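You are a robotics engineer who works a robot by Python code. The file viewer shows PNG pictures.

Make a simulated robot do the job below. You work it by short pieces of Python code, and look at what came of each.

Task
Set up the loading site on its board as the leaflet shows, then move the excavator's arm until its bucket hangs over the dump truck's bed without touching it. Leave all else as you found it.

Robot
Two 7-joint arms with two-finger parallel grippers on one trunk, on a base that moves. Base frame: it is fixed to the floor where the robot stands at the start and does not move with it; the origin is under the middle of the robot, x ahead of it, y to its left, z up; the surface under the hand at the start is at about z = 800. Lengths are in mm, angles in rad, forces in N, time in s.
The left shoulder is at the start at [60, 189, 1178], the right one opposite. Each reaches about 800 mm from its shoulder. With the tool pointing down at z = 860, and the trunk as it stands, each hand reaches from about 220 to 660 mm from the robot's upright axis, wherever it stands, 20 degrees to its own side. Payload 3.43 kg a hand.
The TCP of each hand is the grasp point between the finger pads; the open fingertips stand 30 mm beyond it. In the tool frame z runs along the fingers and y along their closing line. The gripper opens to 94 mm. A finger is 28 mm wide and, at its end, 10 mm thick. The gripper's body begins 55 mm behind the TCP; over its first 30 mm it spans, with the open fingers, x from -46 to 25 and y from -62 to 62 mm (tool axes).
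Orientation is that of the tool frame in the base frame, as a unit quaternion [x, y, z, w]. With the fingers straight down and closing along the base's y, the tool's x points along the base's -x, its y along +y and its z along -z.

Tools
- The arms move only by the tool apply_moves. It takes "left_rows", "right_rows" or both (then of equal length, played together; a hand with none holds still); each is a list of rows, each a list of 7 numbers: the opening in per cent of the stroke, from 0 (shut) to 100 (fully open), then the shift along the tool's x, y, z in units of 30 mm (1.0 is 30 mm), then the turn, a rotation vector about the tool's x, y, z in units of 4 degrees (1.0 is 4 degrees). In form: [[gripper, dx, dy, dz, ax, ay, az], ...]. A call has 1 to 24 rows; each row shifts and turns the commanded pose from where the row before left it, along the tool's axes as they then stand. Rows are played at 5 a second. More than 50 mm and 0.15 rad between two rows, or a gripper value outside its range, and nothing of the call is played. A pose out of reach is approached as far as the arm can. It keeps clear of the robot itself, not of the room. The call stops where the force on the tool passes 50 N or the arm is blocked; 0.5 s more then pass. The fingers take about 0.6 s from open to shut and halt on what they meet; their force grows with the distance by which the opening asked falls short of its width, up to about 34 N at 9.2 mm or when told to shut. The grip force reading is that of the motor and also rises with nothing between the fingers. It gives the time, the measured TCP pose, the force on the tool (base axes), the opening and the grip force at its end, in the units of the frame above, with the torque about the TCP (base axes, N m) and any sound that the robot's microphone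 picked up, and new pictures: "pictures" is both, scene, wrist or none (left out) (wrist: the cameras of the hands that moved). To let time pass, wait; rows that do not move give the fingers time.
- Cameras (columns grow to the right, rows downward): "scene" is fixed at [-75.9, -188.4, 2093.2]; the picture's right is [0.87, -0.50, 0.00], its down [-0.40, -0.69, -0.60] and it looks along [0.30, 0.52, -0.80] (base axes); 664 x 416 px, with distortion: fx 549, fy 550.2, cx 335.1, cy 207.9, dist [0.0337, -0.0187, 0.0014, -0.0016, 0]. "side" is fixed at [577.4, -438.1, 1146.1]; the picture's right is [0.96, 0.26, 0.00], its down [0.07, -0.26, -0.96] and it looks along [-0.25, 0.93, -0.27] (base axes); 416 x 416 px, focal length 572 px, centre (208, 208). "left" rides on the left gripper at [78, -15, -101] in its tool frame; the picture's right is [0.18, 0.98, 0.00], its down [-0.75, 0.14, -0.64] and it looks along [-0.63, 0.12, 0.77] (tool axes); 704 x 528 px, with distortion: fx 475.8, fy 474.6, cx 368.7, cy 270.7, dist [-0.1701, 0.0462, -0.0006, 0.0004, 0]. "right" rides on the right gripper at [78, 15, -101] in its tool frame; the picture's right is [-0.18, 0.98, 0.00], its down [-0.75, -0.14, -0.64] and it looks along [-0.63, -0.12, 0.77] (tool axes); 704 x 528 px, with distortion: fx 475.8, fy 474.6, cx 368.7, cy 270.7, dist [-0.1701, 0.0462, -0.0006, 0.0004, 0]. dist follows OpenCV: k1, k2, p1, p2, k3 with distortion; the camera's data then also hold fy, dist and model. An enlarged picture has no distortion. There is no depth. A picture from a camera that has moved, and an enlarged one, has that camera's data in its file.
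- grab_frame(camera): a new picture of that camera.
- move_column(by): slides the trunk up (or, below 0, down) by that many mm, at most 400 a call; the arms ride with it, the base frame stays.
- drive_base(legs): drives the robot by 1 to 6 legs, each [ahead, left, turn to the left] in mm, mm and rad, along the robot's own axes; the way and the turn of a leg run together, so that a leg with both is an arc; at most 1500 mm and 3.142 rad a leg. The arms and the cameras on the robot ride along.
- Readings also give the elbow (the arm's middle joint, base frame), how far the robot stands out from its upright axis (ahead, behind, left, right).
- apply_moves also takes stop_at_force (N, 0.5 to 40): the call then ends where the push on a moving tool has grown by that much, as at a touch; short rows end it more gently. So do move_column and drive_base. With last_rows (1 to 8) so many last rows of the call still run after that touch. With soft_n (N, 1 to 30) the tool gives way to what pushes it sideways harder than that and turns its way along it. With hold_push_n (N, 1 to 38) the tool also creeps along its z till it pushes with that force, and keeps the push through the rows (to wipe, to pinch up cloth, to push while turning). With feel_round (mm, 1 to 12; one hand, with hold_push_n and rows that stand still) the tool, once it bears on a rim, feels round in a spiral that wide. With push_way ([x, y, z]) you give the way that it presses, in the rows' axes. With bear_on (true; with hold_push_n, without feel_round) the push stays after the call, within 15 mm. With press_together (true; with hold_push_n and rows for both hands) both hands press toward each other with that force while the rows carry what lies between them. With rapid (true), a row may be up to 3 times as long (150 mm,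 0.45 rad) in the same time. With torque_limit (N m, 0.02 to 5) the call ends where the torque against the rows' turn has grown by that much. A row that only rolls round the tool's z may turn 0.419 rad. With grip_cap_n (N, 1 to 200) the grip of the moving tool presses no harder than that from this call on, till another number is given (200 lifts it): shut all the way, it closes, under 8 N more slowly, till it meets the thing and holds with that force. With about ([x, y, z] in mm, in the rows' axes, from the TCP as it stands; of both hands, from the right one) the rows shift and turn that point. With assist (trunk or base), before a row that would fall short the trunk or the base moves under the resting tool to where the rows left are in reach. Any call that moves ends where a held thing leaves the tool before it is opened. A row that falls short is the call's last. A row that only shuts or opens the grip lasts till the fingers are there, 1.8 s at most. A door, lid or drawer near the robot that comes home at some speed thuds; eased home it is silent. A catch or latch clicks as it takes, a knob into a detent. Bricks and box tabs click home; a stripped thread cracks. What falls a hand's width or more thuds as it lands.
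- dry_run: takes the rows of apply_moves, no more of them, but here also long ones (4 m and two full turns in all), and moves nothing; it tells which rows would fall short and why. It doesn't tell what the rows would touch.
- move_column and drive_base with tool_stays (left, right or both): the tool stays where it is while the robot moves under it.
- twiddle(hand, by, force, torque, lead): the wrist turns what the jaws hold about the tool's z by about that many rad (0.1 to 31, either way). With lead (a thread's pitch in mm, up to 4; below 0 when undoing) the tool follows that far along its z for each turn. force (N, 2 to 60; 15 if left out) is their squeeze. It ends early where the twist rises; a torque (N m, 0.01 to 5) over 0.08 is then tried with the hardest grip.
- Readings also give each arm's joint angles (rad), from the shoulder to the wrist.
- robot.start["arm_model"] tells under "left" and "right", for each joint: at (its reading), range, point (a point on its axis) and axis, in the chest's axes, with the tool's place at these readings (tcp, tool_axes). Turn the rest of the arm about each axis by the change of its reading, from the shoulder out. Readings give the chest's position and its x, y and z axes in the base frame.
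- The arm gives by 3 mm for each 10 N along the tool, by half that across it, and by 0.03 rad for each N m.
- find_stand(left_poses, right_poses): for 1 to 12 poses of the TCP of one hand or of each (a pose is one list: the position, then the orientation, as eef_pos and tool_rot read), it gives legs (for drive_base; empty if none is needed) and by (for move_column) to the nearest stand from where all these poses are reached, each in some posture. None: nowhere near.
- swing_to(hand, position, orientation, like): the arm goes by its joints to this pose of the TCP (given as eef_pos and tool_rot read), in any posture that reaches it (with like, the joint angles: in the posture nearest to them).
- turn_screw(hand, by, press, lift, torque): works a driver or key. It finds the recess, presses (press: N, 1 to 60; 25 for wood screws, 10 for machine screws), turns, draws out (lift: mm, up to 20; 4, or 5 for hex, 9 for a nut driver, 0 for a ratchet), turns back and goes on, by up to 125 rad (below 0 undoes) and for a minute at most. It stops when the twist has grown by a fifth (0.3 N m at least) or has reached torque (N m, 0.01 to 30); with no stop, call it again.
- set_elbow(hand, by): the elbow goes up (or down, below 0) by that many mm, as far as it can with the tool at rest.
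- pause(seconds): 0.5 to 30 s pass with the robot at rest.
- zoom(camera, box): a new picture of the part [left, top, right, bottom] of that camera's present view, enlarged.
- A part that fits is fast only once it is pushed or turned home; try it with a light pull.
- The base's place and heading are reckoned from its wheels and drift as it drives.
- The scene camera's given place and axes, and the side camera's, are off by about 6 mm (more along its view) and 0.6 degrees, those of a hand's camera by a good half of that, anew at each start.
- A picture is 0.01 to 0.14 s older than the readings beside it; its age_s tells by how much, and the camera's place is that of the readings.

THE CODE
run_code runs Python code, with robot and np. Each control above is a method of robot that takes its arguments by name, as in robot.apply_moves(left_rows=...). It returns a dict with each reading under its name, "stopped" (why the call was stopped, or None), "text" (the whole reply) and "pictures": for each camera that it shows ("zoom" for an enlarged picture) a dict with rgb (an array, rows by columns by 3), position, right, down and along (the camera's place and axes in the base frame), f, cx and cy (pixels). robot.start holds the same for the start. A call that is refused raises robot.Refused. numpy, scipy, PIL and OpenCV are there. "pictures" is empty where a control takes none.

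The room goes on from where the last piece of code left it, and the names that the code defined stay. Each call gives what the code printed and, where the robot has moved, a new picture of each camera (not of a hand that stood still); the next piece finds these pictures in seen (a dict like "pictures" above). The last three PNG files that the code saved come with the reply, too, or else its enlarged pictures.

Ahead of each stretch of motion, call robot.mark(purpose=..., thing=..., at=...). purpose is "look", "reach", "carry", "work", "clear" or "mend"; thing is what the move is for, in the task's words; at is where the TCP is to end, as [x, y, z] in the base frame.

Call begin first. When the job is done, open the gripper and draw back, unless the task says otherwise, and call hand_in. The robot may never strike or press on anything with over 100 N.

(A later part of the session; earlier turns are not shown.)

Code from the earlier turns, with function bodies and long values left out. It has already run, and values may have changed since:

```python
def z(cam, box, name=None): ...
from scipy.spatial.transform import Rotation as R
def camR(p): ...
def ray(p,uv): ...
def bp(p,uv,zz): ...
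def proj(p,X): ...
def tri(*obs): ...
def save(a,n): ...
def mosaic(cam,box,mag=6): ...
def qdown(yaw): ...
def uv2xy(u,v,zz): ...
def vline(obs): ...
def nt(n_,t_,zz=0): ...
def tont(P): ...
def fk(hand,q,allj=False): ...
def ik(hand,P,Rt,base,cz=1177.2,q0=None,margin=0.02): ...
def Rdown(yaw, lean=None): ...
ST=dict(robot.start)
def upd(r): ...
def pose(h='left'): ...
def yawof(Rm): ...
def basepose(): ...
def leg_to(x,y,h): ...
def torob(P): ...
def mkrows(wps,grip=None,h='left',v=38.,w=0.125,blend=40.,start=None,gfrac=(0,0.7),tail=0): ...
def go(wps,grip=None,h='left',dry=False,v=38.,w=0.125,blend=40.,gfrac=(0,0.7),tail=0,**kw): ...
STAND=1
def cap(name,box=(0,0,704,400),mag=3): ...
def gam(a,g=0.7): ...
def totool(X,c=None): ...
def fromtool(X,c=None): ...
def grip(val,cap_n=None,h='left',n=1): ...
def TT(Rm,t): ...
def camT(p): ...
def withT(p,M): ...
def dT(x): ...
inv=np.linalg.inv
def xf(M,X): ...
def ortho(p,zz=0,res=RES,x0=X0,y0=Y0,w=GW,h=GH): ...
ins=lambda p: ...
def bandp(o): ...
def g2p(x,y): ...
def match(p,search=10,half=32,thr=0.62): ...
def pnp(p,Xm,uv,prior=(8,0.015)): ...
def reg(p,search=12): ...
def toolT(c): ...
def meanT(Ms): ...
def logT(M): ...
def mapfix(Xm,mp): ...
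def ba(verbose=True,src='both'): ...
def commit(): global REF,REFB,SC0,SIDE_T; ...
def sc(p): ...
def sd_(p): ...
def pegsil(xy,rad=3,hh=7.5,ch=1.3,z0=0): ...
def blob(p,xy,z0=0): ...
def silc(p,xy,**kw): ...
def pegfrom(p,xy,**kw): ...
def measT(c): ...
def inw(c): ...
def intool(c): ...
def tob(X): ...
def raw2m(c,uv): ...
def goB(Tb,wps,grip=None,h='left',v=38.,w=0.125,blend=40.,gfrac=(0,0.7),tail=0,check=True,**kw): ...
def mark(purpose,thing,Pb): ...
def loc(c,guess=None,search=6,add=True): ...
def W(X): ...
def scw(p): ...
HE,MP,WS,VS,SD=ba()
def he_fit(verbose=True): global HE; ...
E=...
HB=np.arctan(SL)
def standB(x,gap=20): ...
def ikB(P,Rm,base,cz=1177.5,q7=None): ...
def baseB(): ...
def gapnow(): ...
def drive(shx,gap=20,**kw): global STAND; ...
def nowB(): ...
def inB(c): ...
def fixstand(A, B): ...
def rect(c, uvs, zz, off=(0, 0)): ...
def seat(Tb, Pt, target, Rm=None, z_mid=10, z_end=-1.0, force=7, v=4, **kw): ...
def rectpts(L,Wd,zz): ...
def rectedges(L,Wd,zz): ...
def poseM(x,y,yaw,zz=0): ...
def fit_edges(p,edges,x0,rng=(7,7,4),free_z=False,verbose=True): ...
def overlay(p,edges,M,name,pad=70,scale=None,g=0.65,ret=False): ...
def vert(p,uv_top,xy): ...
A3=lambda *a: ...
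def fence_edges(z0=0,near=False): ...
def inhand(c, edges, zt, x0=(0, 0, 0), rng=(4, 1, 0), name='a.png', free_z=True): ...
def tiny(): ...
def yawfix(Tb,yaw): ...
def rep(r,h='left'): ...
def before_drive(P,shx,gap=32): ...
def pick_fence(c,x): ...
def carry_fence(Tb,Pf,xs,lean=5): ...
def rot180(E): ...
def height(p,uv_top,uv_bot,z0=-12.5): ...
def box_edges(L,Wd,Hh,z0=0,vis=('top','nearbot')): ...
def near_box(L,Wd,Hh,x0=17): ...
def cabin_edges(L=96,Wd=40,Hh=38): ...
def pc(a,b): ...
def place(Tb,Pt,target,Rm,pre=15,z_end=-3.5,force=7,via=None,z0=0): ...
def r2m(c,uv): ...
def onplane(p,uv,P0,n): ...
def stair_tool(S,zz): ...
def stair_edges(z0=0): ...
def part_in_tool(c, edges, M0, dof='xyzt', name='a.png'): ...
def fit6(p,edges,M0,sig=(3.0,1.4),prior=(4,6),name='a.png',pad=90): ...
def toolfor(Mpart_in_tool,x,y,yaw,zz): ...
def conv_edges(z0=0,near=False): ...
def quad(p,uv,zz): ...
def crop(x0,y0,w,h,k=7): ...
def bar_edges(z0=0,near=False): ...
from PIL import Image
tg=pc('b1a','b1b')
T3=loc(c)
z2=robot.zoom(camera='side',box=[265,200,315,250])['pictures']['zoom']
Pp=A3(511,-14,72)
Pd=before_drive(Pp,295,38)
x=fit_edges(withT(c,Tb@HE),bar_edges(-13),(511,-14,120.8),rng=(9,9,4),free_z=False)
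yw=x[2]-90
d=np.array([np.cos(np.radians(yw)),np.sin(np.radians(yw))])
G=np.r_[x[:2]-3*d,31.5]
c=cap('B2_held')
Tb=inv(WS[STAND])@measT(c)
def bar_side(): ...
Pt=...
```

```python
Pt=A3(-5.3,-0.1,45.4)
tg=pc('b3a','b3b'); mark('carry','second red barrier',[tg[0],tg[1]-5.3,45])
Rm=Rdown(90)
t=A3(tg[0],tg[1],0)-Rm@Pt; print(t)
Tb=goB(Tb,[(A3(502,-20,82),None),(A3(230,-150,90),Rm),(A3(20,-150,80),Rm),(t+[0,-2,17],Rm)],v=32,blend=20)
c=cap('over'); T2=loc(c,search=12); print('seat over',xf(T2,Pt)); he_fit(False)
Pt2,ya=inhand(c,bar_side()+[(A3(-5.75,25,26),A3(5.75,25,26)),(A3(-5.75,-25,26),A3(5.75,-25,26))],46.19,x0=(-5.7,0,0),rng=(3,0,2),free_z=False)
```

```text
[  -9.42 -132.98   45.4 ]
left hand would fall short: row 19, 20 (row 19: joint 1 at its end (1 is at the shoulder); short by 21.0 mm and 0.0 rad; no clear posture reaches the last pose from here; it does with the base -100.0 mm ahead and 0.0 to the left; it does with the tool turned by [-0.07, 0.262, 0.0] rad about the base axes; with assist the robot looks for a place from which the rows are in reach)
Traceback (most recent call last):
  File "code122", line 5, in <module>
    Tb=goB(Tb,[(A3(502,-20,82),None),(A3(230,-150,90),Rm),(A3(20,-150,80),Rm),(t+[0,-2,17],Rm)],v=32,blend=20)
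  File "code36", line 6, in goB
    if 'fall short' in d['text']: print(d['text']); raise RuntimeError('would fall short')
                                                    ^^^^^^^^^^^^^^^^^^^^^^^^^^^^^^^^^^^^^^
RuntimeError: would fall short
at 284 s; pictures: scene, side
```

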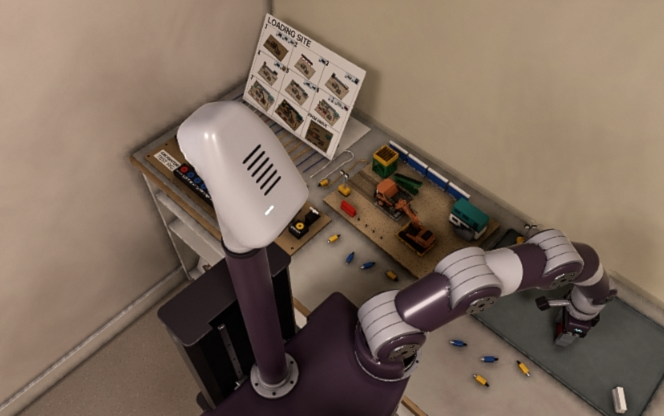

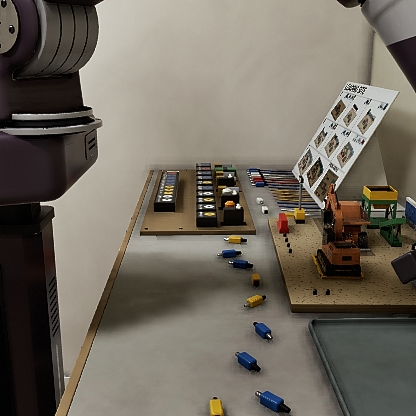

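```python
b=baseB(); print(b)
for dth,dx in [(3,8),(3.5,8),(3.5,12),(4,14)]:
    b1=(b[0]+dx,b[1],b[2]+np.radians(dth))
    print(dth,dx,[ikB(P,Rm_,b1) for P,Rm_ in [((-9.4,-135,62),Rdown(90)),((688,-64,68),Rdown(127.5))]])
```

```text
[ 239.72 -641.44    0.04]
3 8 [(array([ 2.24,  0.78,  0.51,  1.35, -0.  ,  0.5 , -0.76]), np.float64(5.702728565025081e-06), np.float64(1.5071103554507882e-08)), (array([0.68, 1.27, 0.15, 0.77, 0.  , 0.95, 1.46]), np.float64(1.9008753396746473e-05), np.float64(5.354735106081658e-08))]
3.5 8 [(array([ 2.23,  0.78,  0.51,  1.36, -0.  ,  0.5 , -0.76]), np.float64(5.821957146995009e-06), np.float64(1.543321699152753e-08)), (array([0.67, 1.29, 0.12, 0.78, 0.  , 0.95, 1.46]), np.float64(2.5440888444773226e-05), np.float64(8.027230175133523e-08))]
3.5 12 [(array([ 2.24,  0.78,  0.51,  1.35, -0.  ,  0.5 , -0.76]), np.float64(5.601550949503735e-06), np.float64(1.4722925226932332e-08)), (array([0.67, 1.25, 0.17, 0.78, 0.  , 0.95, 1.45]), np.float64(1.7417694272023013e-05), np.float64(4.8871289613427247e-08))]
4 14 [(array([ 2.23,  0.78,  0.51,  1.35, -0.  ,  0.5 , -0.76]), np.float64(5.603888291634864e-06), np.float64(1.4729157959588819e-08)), (array([0.66, 1.25, 0.17, 0.78, 0.  , 0.94, 1.45]), np.float64(1.7151766059545326e-05), np.float64(4.8168704831997005e-08))]
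at 284 s; pictures: none, as the robot has not moved
```

```python
def drive_to(xb,yb,hb,**kw):
    global STAND
    X=xf(WS[STAND],[xb,yb,0]); leg=leg_to(X[0],X[1],hb+R.from_matrix(WS[STAND][:3,:3]).as_euler('xyz')[2])
    r=upd(robot.drive_base(legs=[leg],**kw)); WS[STAND+1]=WS[STAND].copy(); STAND+=1
    print('leg',np.array(leg),'stop',r['stopped'],'t',r['t'],'base',baseB(),'gap,head',np.array(gapnow()))
    return r
b0=baseB(); b1=(b0[0]+13,b0[1]+0.5,b0[2]+np.radians(3.8))
M=poseM(b0[0],b0[1],np.degrees(b0[2]))@inv(poseM(b1[0],b1[1],np.degrees(b1[2])))
Pd=xf(M,A3(12,-150,74)); print(Pd, ikB(Pd,Rdown(86.2),b0))
mark('carry','second red barrier',[tg[0],tg[1]-5.3,45])
Tb=goB(Tb,[(A3(502,-20,82),None),(A3(230,-150,88),Rdown(86.2)),(Pd,Rdown(86.2))],v=34,blend=20)
r=drive_to(*b1)
c=cap('over'); T2=loc(c,search=14); print('seat over',xf(T2,Pt)); he_fit(False)
Pt2,ya=inhand(c,bar_side()+[(A3(-5.75,25,26),A3(5.75,25,26)),(A3(-5.75,-25,26),A3(5.75,-25,26))],46.19,x0=(-5.7,0,0),rng=(3,0,2),free_z=False)
print(baseB(),gapnow(),ST['left_joint angles'])
```

```text
[  32.07 -135.63   74.  ] (array([ 2.22,  0.68,  0.54,  1.47, -0.  ,  0.45, -0.75]), np.float64(7.763487264675984e-06), np.float64(2.1038323444053353e-08))
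t 288.2 stop - | F [-0.4, 0.4, -0.2] M [0.01, -0.06, 0.02] | open 49.3 16.4
    now (dead reckoned, board) [  29.69 -135.2    71.21] rows 19
leg [13.01 -0.42  0.07] stop None t 288.9 base [ 253.76 -634.74    0.1 ] gap,head [39.26  3.44]
loc over 114 0.38 tool [  12.55 -148.21   71.42] yaw 89.85 z-ax [0.003, 0.002, -1.0] | guess off [-0.41  1.74  0.12]
seat over [  12.8  -142.79   26.03]
in hand [-5.83 -0.21 46.19] yaw 0.09
[ 248.9  -635.22    0.09] (np.float64(39.55752549835438), np.float64(2.923401739515487)) [2.25, 0.648, 0.611, 1.429, 0.012, 0.454, -0.785]
at 289 s; pictures: scene, right, left, side, a.png
```

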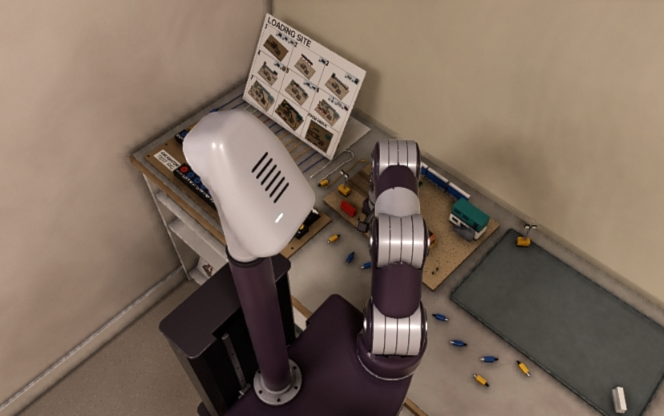

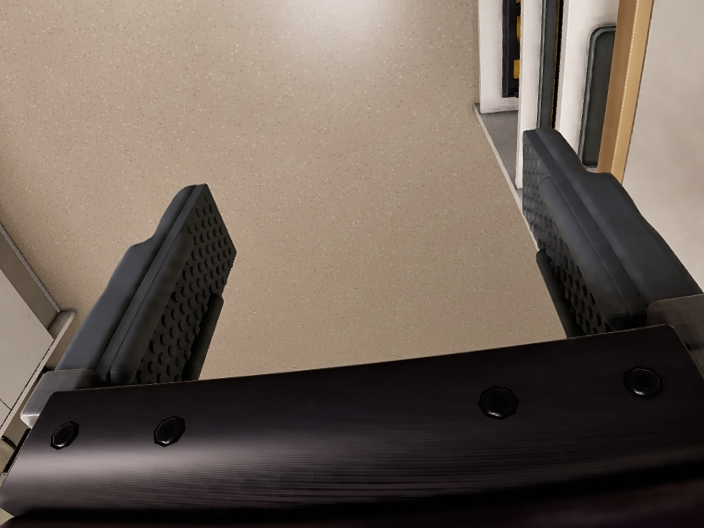

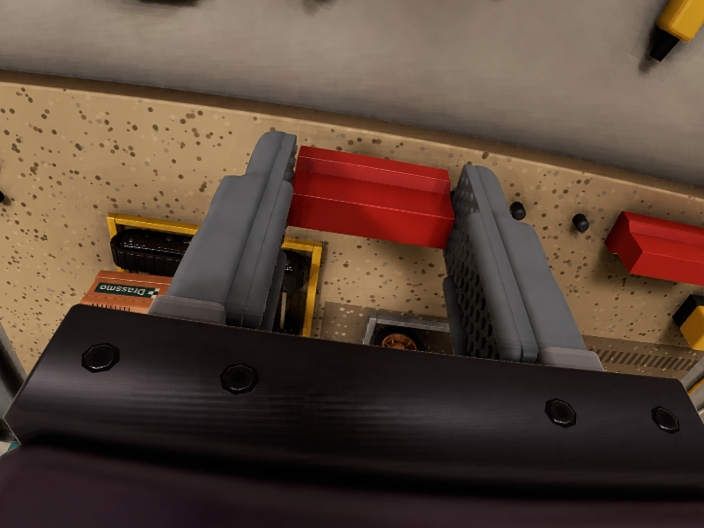

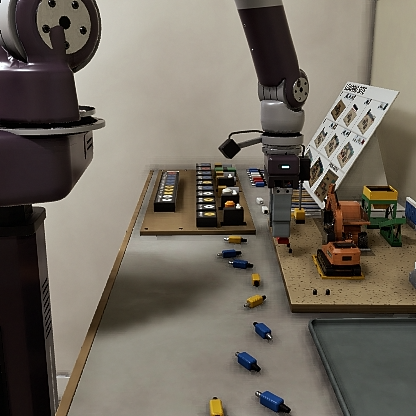

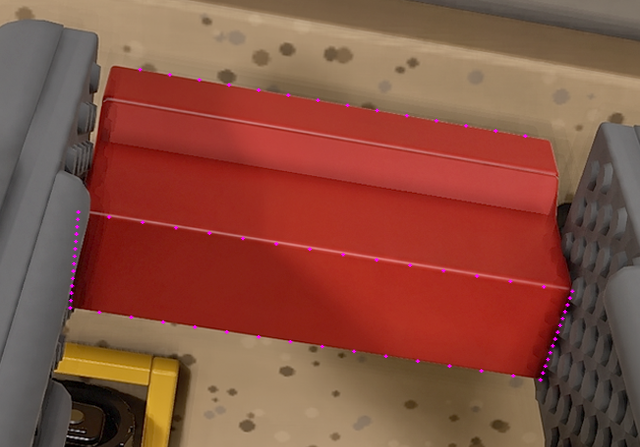

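```python
Tb=T2
print(ikB(Tb[:3,3],Tb[:3,:3],baseB()), ST['left_joint angles'], ST['chest axes'], basepose())
def dry(Tb,wps,**kw):
    rows=mkrows(wps,None,'left',start=(Tb[:3,3],Tb[:3,:3]),**kw); d=robot.dry_run(left_rows=rows); print(d['text'])
dry(Tb,[(t+[0,0,15],Rm),(t+[0,0,-3],Rm)],v=5,blend=2)
print(ikB(t,Rm,baseB()))
```

```text
(array([ 2.24,  0.68,  0.55,  1.48,  0.01,  0.43, -0.77]), np.float64(7.909232219168807e-06), np.float64(2.17880641043887e-08)) [2.25, 0.648, 0.611, 1.429, 0.012, 0.454, -0.785] [[0.3363, -0.9418, -0.0022], [0.9418, 0.3363, -0.0016], [0.0022, -0.0015, 1.0]] [ 23.6  123.6   -1.23]
every row is in reach
(array([ 2.25,  0.8 ,  0.56,  1.3 , -0.01,  0.48, -0.75]), np.float64(1.5262226095720246), np.float64(0.0034756768958103396))
at 289 s; pictures: scene, side
```

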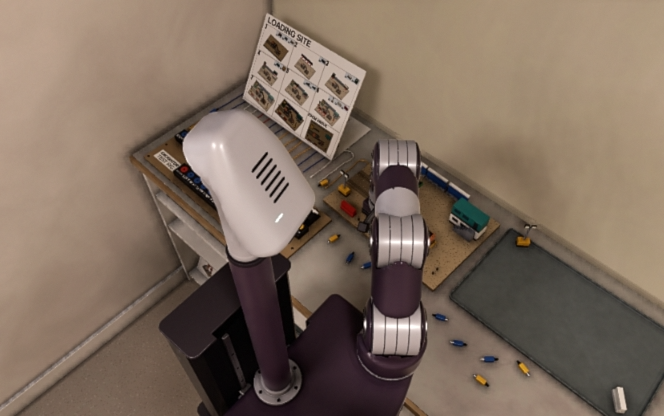

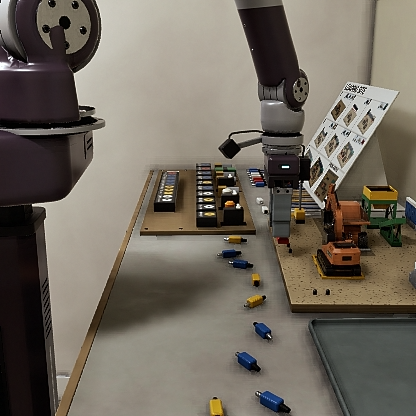

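```python
P0,R0=pose(); b0=basepose()
mark('carry','second red barrier',[tg[0],tg[1]-5.3,45])
r=upd(robot.drive_base(legs=[[-15,0,0]])); print(r['stopped'])
WS[STAND+1]=WS[STAND].copy(); STAND+=1
c=cap('over'); Tb=loc(c,search=10); he_fit(False)
Pt=A3(-5.4,-0.15,45.4)
Tb=place(Tb,Pt,tg,Rm,pre=13,force=9)
print(ST['left_joint angles'])
z2=robot.zoom(camera='side',box=[255,205,315,265])['pictures']['zoom']
Image.fromarray(z2['rgb']).save('b.png')
```

```text
None
loc over 95 0.43 tool [  -6.95 -150.58   70.53] yaw 89.82 z-ax [0.008, 0.003, -1.0] | guess off [ 1.86 -0.73  0.72]
t 290.5 stop - | F [-0.4, 0.0, -0.6] M [0.02, 0.04, 0.03] | open 49.3 16.0
    now (dead reckoned, board) [  -5.86 -132.47   59.87] rows 2
loc over 105 0.53 tool [  -7.34 -132.37   58.04] yaw 89.85 z-ax [-0.004, -0.004, -1.0] | guess off [-1.68  0.52 -1.13]
seat over [  -7.34 -127.14   12.61]
t 292.1 stop - | F [2.0, -1.3, 5.7] M [0.01, -0.07, -0.04] | open 49.3 15.8
    now (dead reckoned, board) [  -8.32 -133.46   43.44] rows 7
loc down 78 0.44 tool [  -9.33 -133.05   45.28] yaw 90.34 z-ax [-0.001, 0.003, -1.0] | guess off [-1.22  0.7   0.84]
seat [  -9.24 -127.53   -0.11]
[2.229, 0.761, 0.59, 1.332, 0.009, 0.456, -0.752]
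at 292 s; pictures: scene, right, left, side, b.png
```

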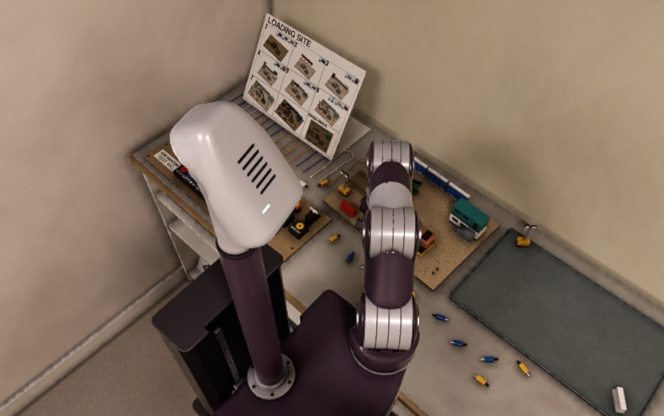

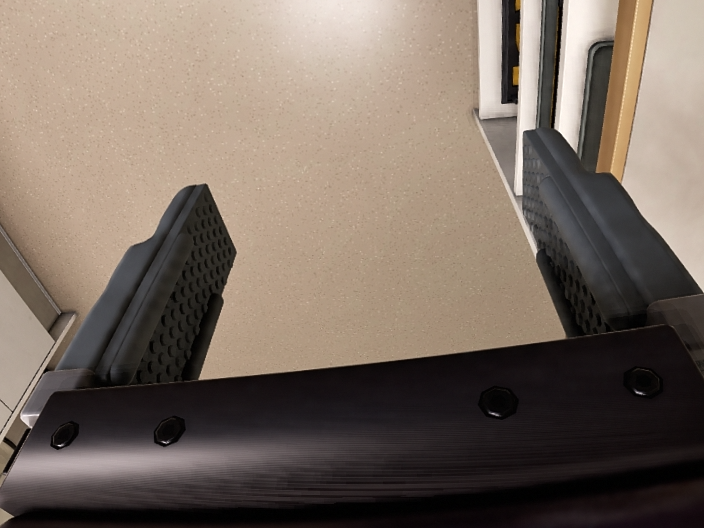

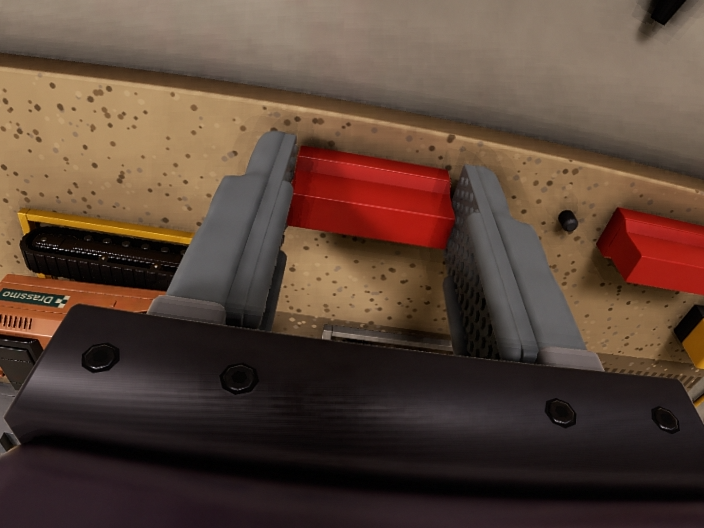

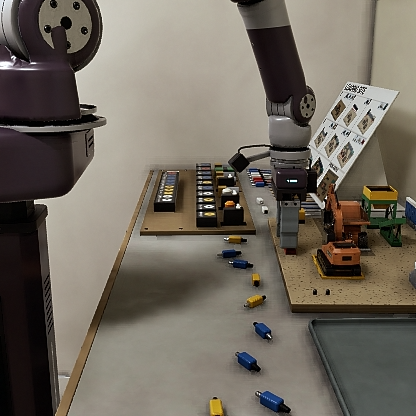

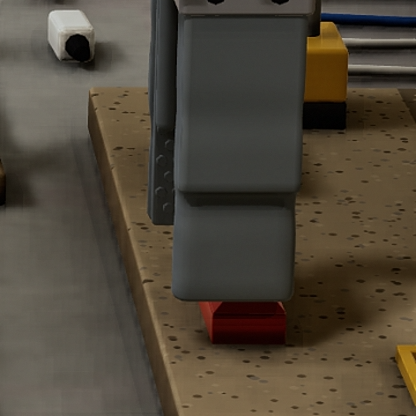

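```python
he_fit(False); b=baseB(); print(b,gapnow())
for ln in [0,1,2,3,4]:
    print(ln,[np.round(ikB(P,Rdown(127.5,(37.5,ln)),b)[1:],3) for P in [(688,-64,70),(688,-64,32)]], ikB((688,-64,32),Rdown(127.5,(37.5,ln)),b)[0])
mark('clear','second red barrier',[-9,-140,85])
grip(68)
for ln in [0,2,3]:
    dry(Tb,[(A3(-5,-138,88),None),(A3(230,-150,95),Rdown(105)),(A3(684,-67,70),Rdown(127.5,(37.5,ln))),(A3(688,-64,32),None)],v=45,blend=20)
```

```text
[ 235.98 -640.73    0.09] (np.float64(44.58174895760021), np.float64(3.0689887804186))
0 [array([1.19, 0.01]), array([0.23, 0.  ])] [ 0.66  1.57 -0.21  0.83  0.    0.95  1.47]
1 [array([0., 0.]), array([0., 0.])] [0.66 1.41 0.1  0.66 0.   0.95 1.47]
2 [array([0., 0.]), array([0., 0.])] [0.66 1.39 0.13 0.69 0.   0.91 1.47]
3 [array([0., 0.]), array([0., 0.])] [0.66 1.36 0.15 0.72 0.01 0.87 1.47]
4 [array([0., 0.]), array([0., 0.])] [0.66 1.33 0.17 0.74 0.01 0.83 1.46]
t 293.8 stop - | F [0.4, -0.3, 0.4] M [-0.01, 0.0, 0.02] | open 63.9 0.0
every row is in reach
every row is in reach
every row is in reach
at 294 s; pictures: scene, left, side
```

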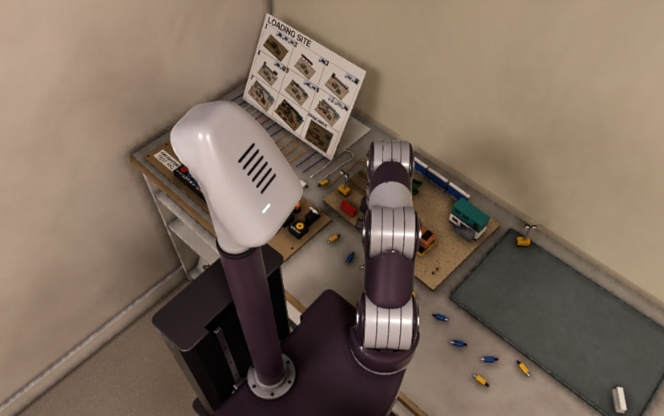

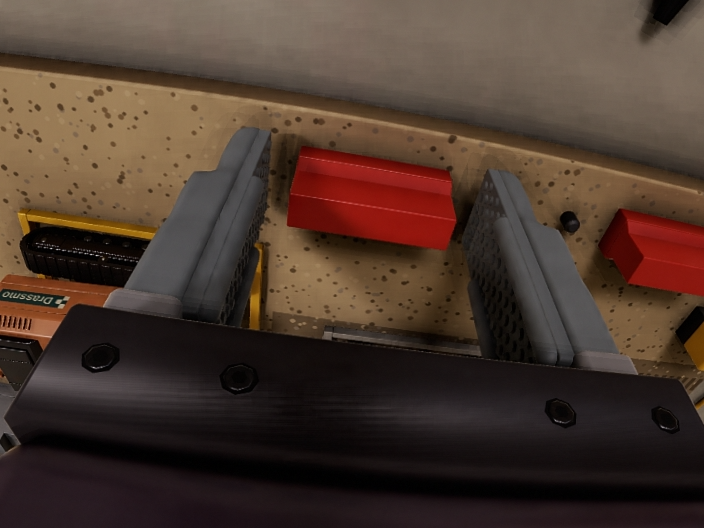

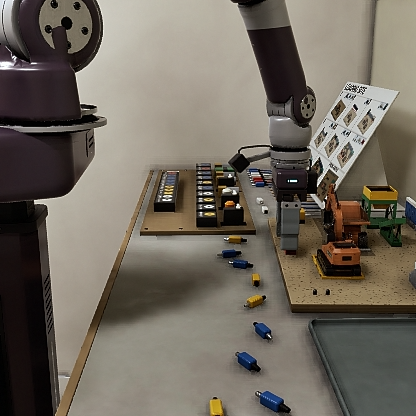

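```python
mark('reach','white barrier',[688,-64,32])
Rw=Rdown(127.5,(37.5,2))
Tb=goB(Tb,[(A3(-6,-136,88),None),(A3(230,-146,95),Rdown(105)),(A3(686,-65.5,70),Rw)],grip=38,gfrac=(0.25,0.8),v=42,blend=20)
c=cap('B3_pre'); Tb=inv(WS[STAND])@measT(c); print(Tb[:3,3],yawof(Tb[:3,:3]),Tb[:3,2])
x=fit_edges(withT(c,Tb@HE),bar_edges(-12),(688,-64,127.5-180),rng=(9,9,4),free_z=True)
overlay(withT(c,Tb@HE),bar_edges(-12),poseM(*x),'a.png')
```

```text
t 299.2 stop - | F [0.2, -1.0, 0.2] M [-0.02, -0.04, 0.02] | open 36.0 0.1
    now (dead reckoned, board) [686.2  -68.15  68.19] rows 20
[687.94 -68.12  67.84] 127.11287775113922 [ 0.03  0.02 -1.  ]
fit [687.03 -63.15 -51.6   -0.28] score 1.24 moved [-0.97  0.85  0.9 ]
at 299 s; pictures: scene, left, side, a.png
```

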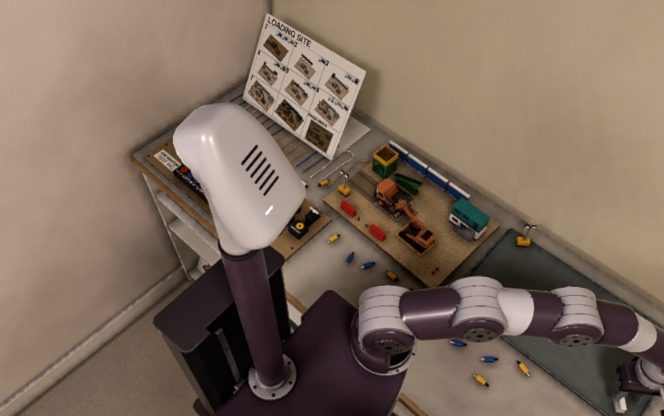

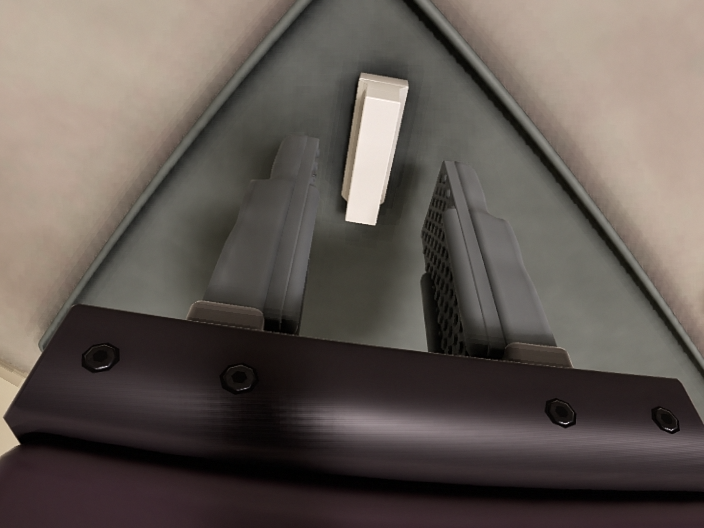

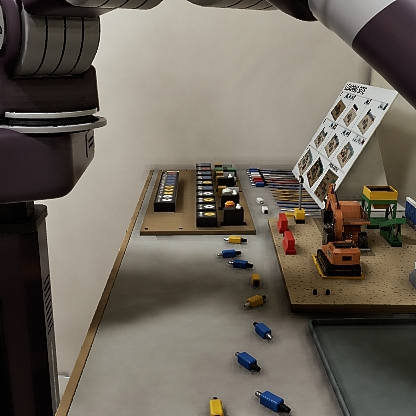

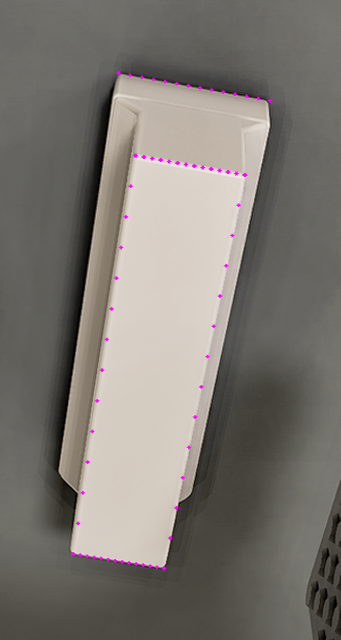

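```python
Rw=Rdown(180+x[2],(37.5,1.6))
G=A3(x[0],x[1],8.5)-Rw[:,2]*24
Tb=goB(Tb,[(G,Rw)],v=14)
grip(0,16)
c=cap('B3_held'); Tb=inv(WS[STAND])@measT(c); print(Tb[:3,3])
Pt,ya=inhand(c,bar_edges(near=True),Tb[2,3]+12,rng=(4,2,2))
# stand for the middle slot, the lamp and the excavator
for shx,gap in [(190,36),(180,36),(170,36)]:
    b=standB(shx-52,gap); print(shx,ikB((-67.3,-128,45),Rdown(180),b))
    for ln in [8,10,12,14,16]:
        Rl=Rdown(41.5,(41.5,ln)); G=A3(288.5,145.3,3)-Rl[:,2]*30
        q,e1,e2=ikB(G,Rl,b); print('   ',ln,q,round(e1,2),round(e2,4))
```

```text
t 300.7 stop - | F [0.0, -0.4, -0.1] M [-0.02, -0.01, 0.01] | open 36.0 0.0
    now (dead reckoned, board) [687.16 -61.87  32.24] rows 5
t 302.4 stop - | F [0.5, -0.3, 1.1] M [0.01, -0.04, -0.02] | open 11.2 14.3
[687.52 -62.25  33.16]
in hand [ 0.09 -0.26 45.4 ] yaw -0.5
190 (array([ 2.21,  0.76,  0.56,  1.42, -0.  ,  0.4 ,  0.89]), np.float64(7.102776846253555e-06), np.float64(2.0924790473799224e-08))
    8 [ 1.4   1.65 -0.21  0.64  0.11  0.95 -0.78] 0.94 0.003
    10 [ 1.41  1.52  0.03  0.56  0.15  0.91 -0.81] 0.0 0.0
    12 [ 1.42  1.46  0.09  0.61  0.19  0.84 -0.85] 0.0 0.0
    14 [ 1.43  1.41  0.13  0.65  0.23  0.78 -0.9 ] 0.0 0.0
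    16 [ 1.44  1.37  0.17  0.68  0.29  0.73 -0.95] 0.0 0.0
180 (array([ 2.19,  0.74,  0.57,  1.44, -0.  ,  0.38,  0.91]), np.float64(7.492793186033975e-06), np.float64(2.226978267229212e-08))
    8 [ 1.39  1.66 -0.21  0.64  0.11  0.95 -0.76] 1.8 0.0056
    10 [ 1.4   1.54  0.01  0.54  0.14  0.92 -0.79] 0.0 0.0
    12 [ 1.41  1.47  0.07  0.6   0.18  0.85 -0.83] 0.0 0.0
    14 [ 1.41  1.42  0.12  0.64  0.23  0.79 -0.87] 0.0 0.0
    16 [ 1.42  1.38  0.16  0.67  0.28  0.73 -0.93] 0.0 0.0
170 (array([ 2.17,  0.73,  0.58,  1.46, -0.  ,  0.37,  0.94]), np.float64(7.8671173222156e-06), np.float64(2.3545024463686006e-08))
    8 [ 1.37  1.66 -0.21  0.63  0.11  0.95 -0.74] 2.77 0.0086
    10 [ 1.38  1.56 -0.01  0.52  0.14  0.94 -0.77] 0.0 0.0
    12 [ 1.39  1.49  0.06  0.58  0.18  0.86 -0.81] 0.0 0.0
    14 [ 1.4   1.44  0.11  0.63  0.22  0.8  -0.85] 0.0 0.0
    16 [ 1.41  1.39  0.15  0.66  0.27  0.74 -0.9 ] 0.0 0.0
at 302 s; pictures: scene, left, side, a.png
```

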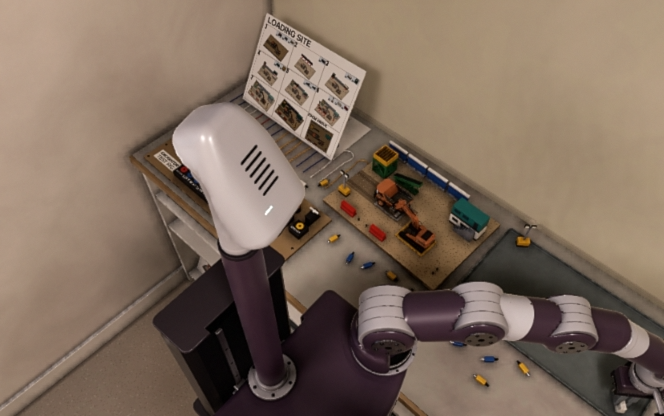

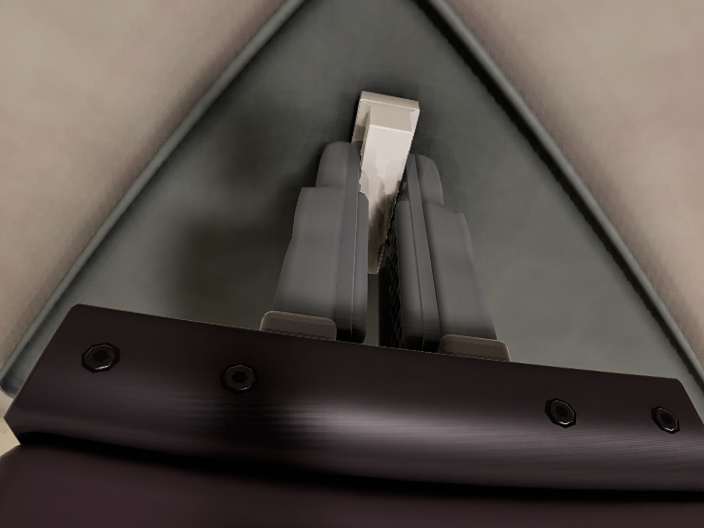

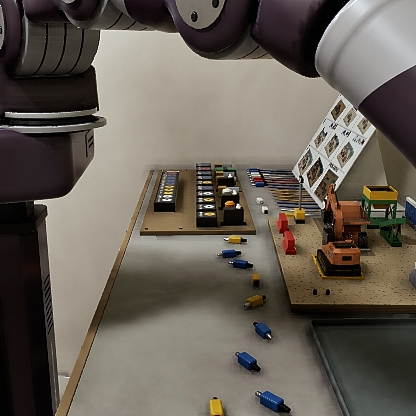

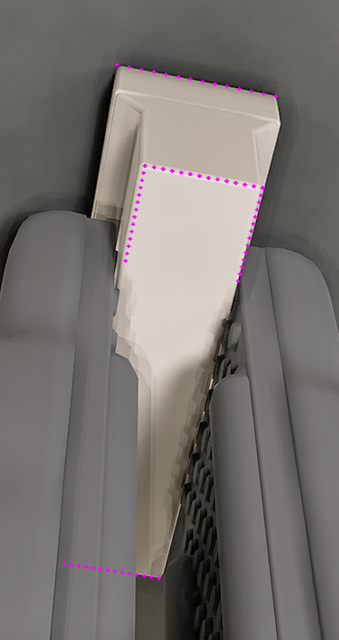

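```python
tg=pc('b2a','b2b'); Rm=Rdown(180)
Pp=A3(-62,-140,84); Pd=before_drive(Pp,185,36); dh=np.degrees(baseB()[2]-HB); print(Pd,dh)
mark('carry','white barrier',[tg[0],tg[1],45])
Tb=goB(Tb,[(A3(680,-68,80),None),(A3(230,-158,88),Rdown(180+dh)),(Pd,Rdown(180+dh))],v=40,blend=20)
r=drive(185,36)
c=cap('over'); Tb=loc(c,search=12); he_fit(False)
Pt,ya=inhand(c,bar_edges(near=True),45.4,rng=(3,2,2))
print(baseB(),gapnow(),ST['left_joint angles'])
```

```text
[  13.73 -156.32   84.  ] 3.183580339444765
t 307.8 stop - | F [0.3, 0.8, 0.0] M [-0.03, 0.0, -0.01] | open 11.2 13.6
    now (dead reckoned, board) [  11.57 -157.07   80.45] rows 21
leg [-102.46   11.43   -0.06] stop None t 309.6 base [ 136.05 -632.27    0.04] gap,head [32.38  0.03] out [403.0, 248.0, 554.0, 279.0] chest z 1176.5
['stops so far: 2']
loc over 105 0.4 tool [ -64.27 -140.4    80.69] yaw 179.79 z-ax [0.01, 0.001, -1.0] | guess off [-0.83 -1.21 -0.55]
in hand [ 0.18 -0.21 45.41] yaw -0.22
[ 135.53 -633.35    0.04] (np.float64(33.43610069727288), np.float64(0.06707331563776422)) [2.232, 0.586, 0.621, 1.508, 0.016, 0.428, 0.853]
at 310 s; pictures: scene, right, left, side, a.png
```

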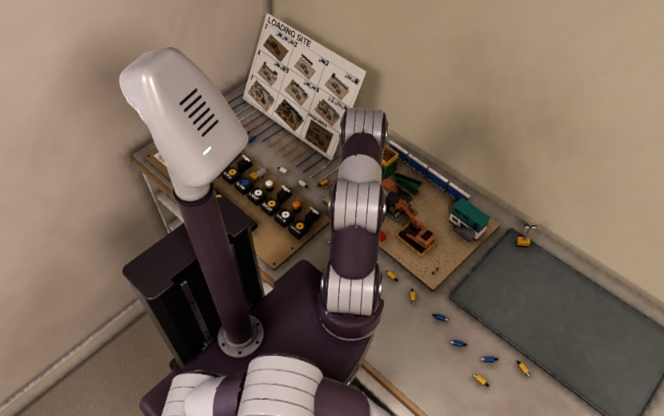

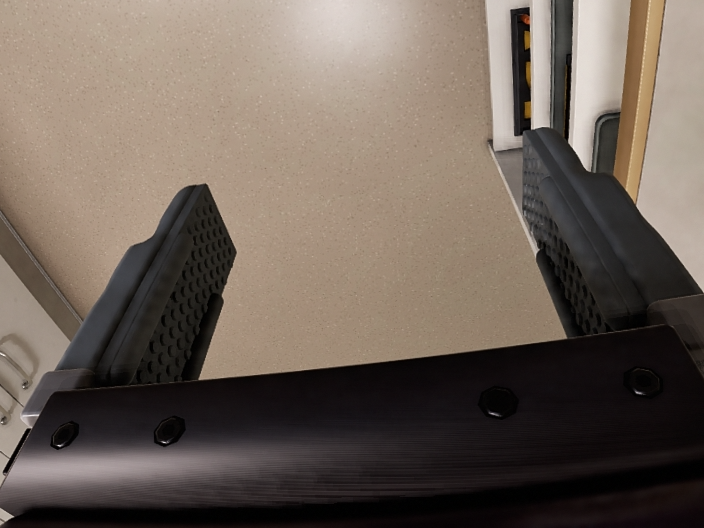

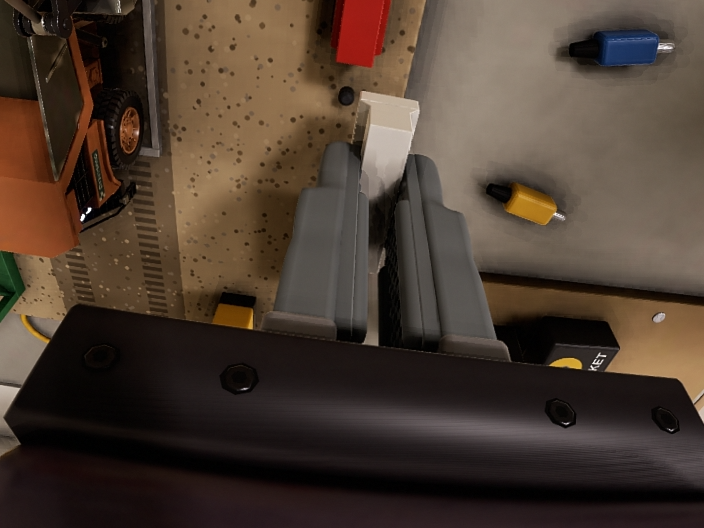

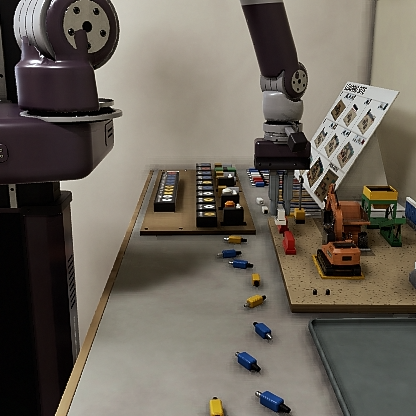

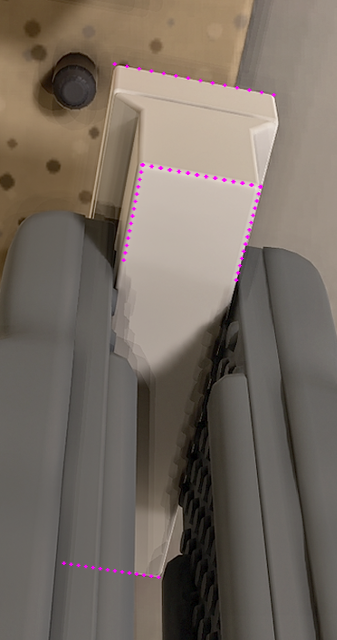

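```python
mark('carry','white barrier',[tg[0],tg[1],45])
Pt=A3(0.35,-0.2,45.0)
Tb=place(Tb,Pt,tg,Rdown(180.2),pre=14,force=9,via=[(A3(tg[0]-0.3,tg[1]-1,75),Rdown(180.2))])
z2=robot.zoom(camera='side',box=[255,200,320,265])['pictures']['zoom']
Image.fromarray(z2['rgb']).save('b.png')
```

```text
t 310.4 stop - | F [0.1, 0.2, 0.2] M [0.01, 0.0, 0.0] | open 11.2 13.1
    now (dead reckoned, board) [ -68.55 -129.85   59.36] rows 2
loc over 71 0.45 tool [ -66.23 -128.65   59.18] yaw -179.74 z-ax [-0.003, -0.001, -1.0] | guess off [1.75 1.1  0.08]
seat over [ -66.02 -128.5    14.18]
t 312.0 stop - | F [0.0, -0.1, 7.7] M [-0.05, 0.09, -0.01] | open 11.2 13.5
    now (dead reckoned, board) [ -67.69 -128.09   43.48] rows 7
loc down 59 0.67 tool [ -68.17 -127.67   44.88] yaw -179.76 z-ax [0.003, 0.007, -1.0] | guess off [1.41 0.6  0.98]
seat [ -67.66 -127.15   -0.12]
at 312 s; pictures: scene, left, side, b.png
```

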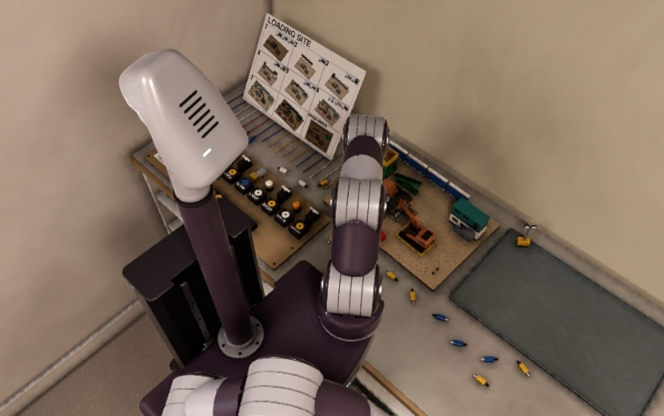

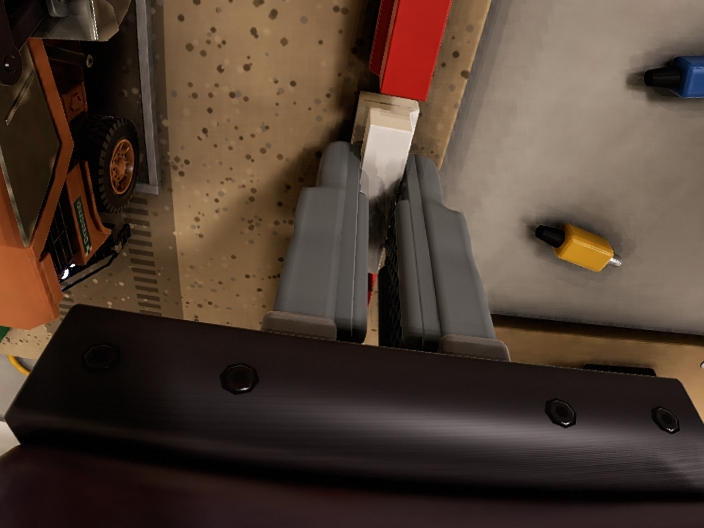

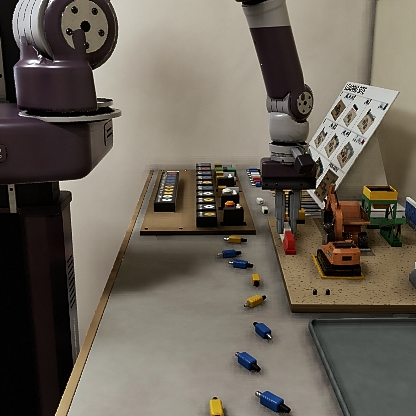

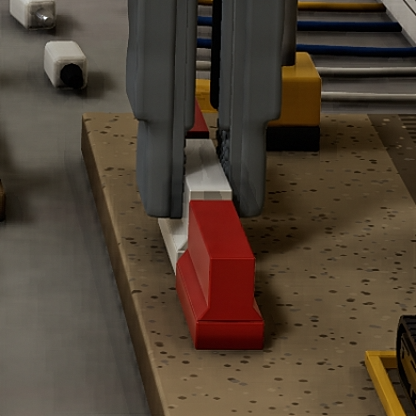

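```python
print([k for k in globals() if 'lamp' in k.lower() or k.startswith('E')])
mark('clear','white barrier',[-66,-132,90])
grip(28)
Rl=Rdown(41.5,(41.5,12)); u=A3(np.cos(np.radians(41.5)),np.sin(np.radians(41.5)),0)
G=A3(288.5,145.3,3)-Rl[:,2]*30; Pp=G-42*u+[0,0,38]; print(G,Pp)
mark('reach','second lamp',G)
Tb=goB(Tb,[(A3(-66,-132,92),None),(A3(215,-140,104),Rdown(95)),(A3(258,20,104),Rdown(55,(41.5,8))),(Pp,Rl)],grip=46,gfrac=(0.2,0.8),v=42,w=0.135,blend=28)
c=cap('L2_pre'); Tb=inv(WS[STAND])@measT(c); print(Tb[:3,3],yawof(Tb[:3,:3]),Tb[:3,2])
Image.fromarray(c['rgb']).resize((1056,600)).save('c.png')
```

```text
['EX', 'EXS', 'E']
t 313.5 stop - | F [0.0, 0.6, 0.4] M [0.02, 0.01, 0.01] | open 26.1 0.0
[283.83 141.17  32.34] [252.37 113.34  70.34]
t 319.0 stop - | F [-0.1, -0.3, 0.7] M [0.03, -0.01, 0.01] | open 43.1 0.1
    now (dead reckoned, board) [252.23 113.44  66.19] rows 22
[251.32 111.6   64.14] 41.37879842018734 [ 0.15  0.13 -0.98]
at 319 s; pictures: scene, left, side, c.png
```

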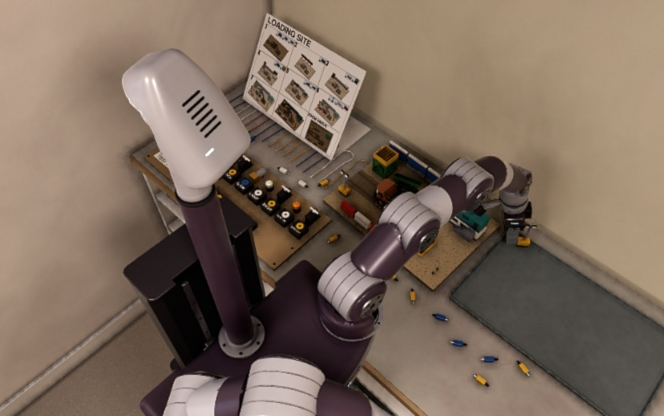

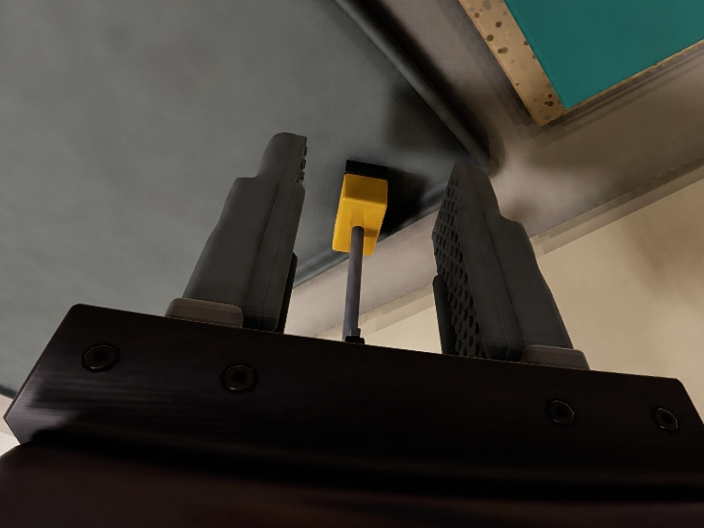

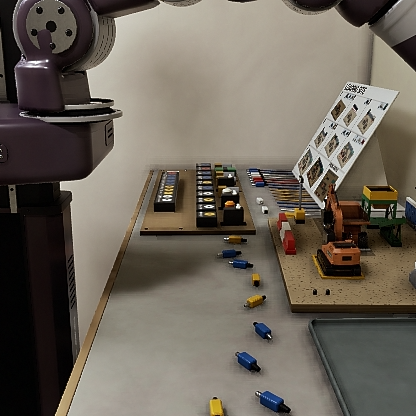

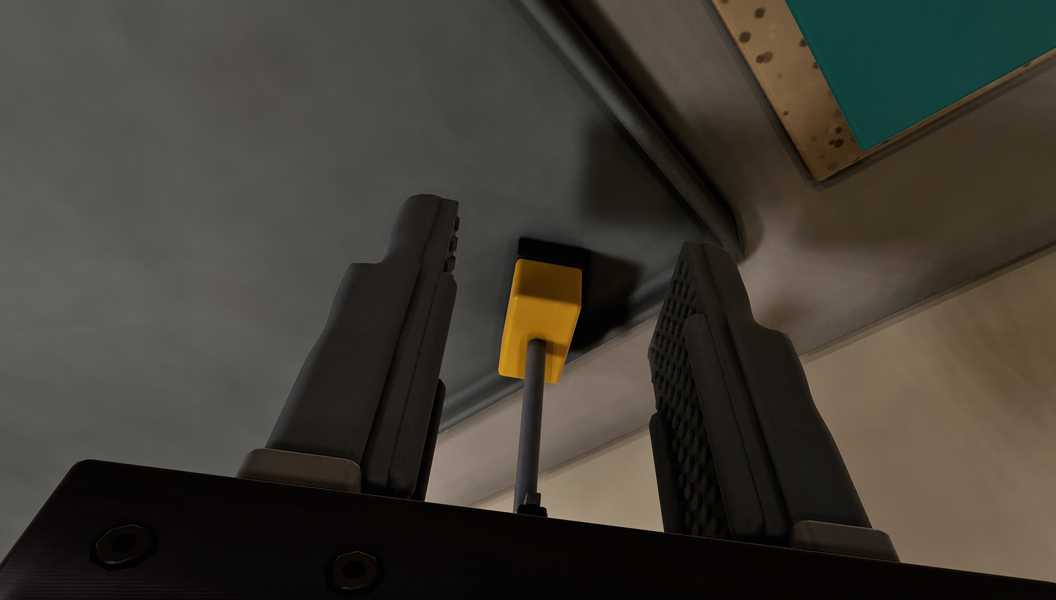

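```python
print(E)
def lamp_edges(z0=0):
    return rectedges(32,18,23+z0)+[(A3(16,-9,z0+7),A3(16,9,z0+7)),(A3(16,-9,z0+8),A3(16,-9,z0+21)),(A3(16,9,z0+8),A3(16,9,z0+21))]
p=withT(c,Tb@HE)
x=fit_edges(p,lamp_edges(-12),(288.5,145.3,41.5-180),rng=(7,7,4),free_z=True)
overlay(p,lamp_edges(-12)+[(A3(0,0,11),A3(0,0,60))],poseM(*x),'a.png')
s=robot.zoom(camera='side',box=[270,160,330,230])['pictures']['zoom']; Image.fromarray(s['rgb']).save('b.png')
s2=robot.zoom(camera='scene',box=[325,160,365,200])['pictures']['zoom']; Image.fromarray(s2['rgb']).save('c.png')
```

```text
[[ 124.57 -423.79  -17.  ]
 [ 287.99 -416.9   -17.  ]
 [ 313.39 -414.9   -17.75]
 [ 221.62 -420.11  -17.73]
 [-772.74 -455.5   -17.  ]]
fit [ 290.26  146.94 -139.37   -2.96] score 1.19 moved [ 1.76  1.64 -0.87]
at 319 s; pictures: a.png, b.png, c.png
```

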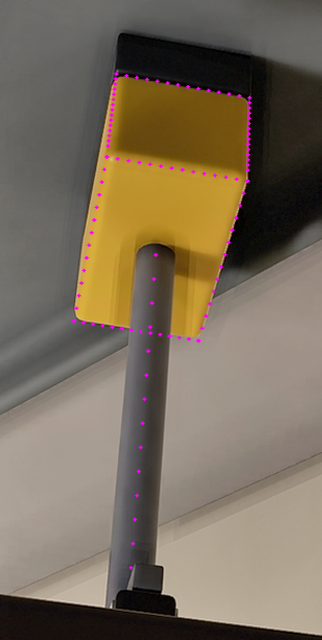

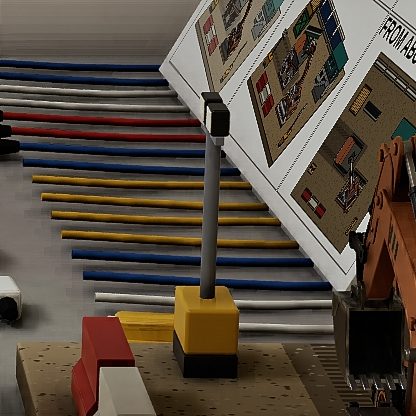

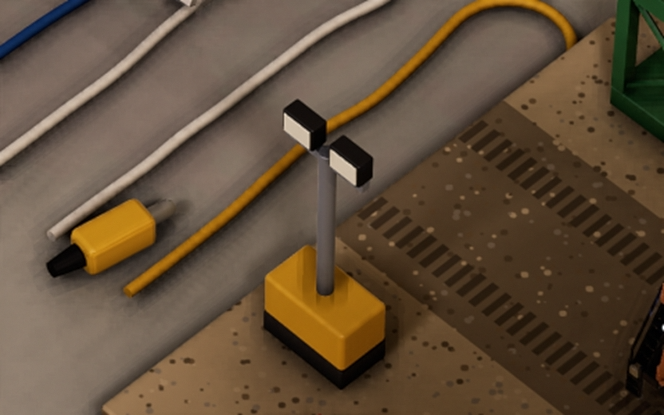

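```python
x=fit_edges(p,lamp_edges(-12),(288.5,145.3,41.5-180),rng=(4,4,2),free_z=False)
yl=x[2]+180; Rl=Rdown(yl,(yl,12)); G=A3(x[0],x[1],3)-Rl[:,2]*30; print(G)
Tb=goB(Tb,[(G-Rl[:,2]*14,Rl),(G,Rl)],v=12,blend=12,grip=40)
c=cap('L2_at'); Tb=inv(WS[STAND])@measT(c); print(Tb[:3,3])
p=withT(c,Tb@HE)
x=fit_edges(p,lamp_edges(-12),x[:3],rng=(3,3,2),free_z=True)
overlay(p,lamp_edges(-12)+[(A3(0,0,11),A3(0,0,60))],poseM(*x),'a.png')
print('foot seat in tool',xf(inv(Tb),[x[0],x[1],-12+x[3]]), 'top',xf(inv(Tb),[x[0],x[1],11+x[3]]))
```

```text
fit [ 287.77  144.13 -138.99] score 1.19 moved [-0.73 -1.17 -0.49]
[283.06 140.04  32.34]
t 321.0 stop - | F [-0.3, 0.0, 0.5] M [0.05, -0.01, -0.02] | open 37.6 0.0
    now (dead reckoned, board) [282.93 141.57  33.5 ] rows 7
[283.49 141.29  32.94]
fit [ 288.95  144.68 -139.1    -0.73] score 1.19 moved [ 1.18  0.55 -0.11]
foot seat in tool [ 3.56 -0.84 45.97] top [-1.35 -0.93 23.5 ]
at 321 s; pictures: scene, left, side, a.png
```

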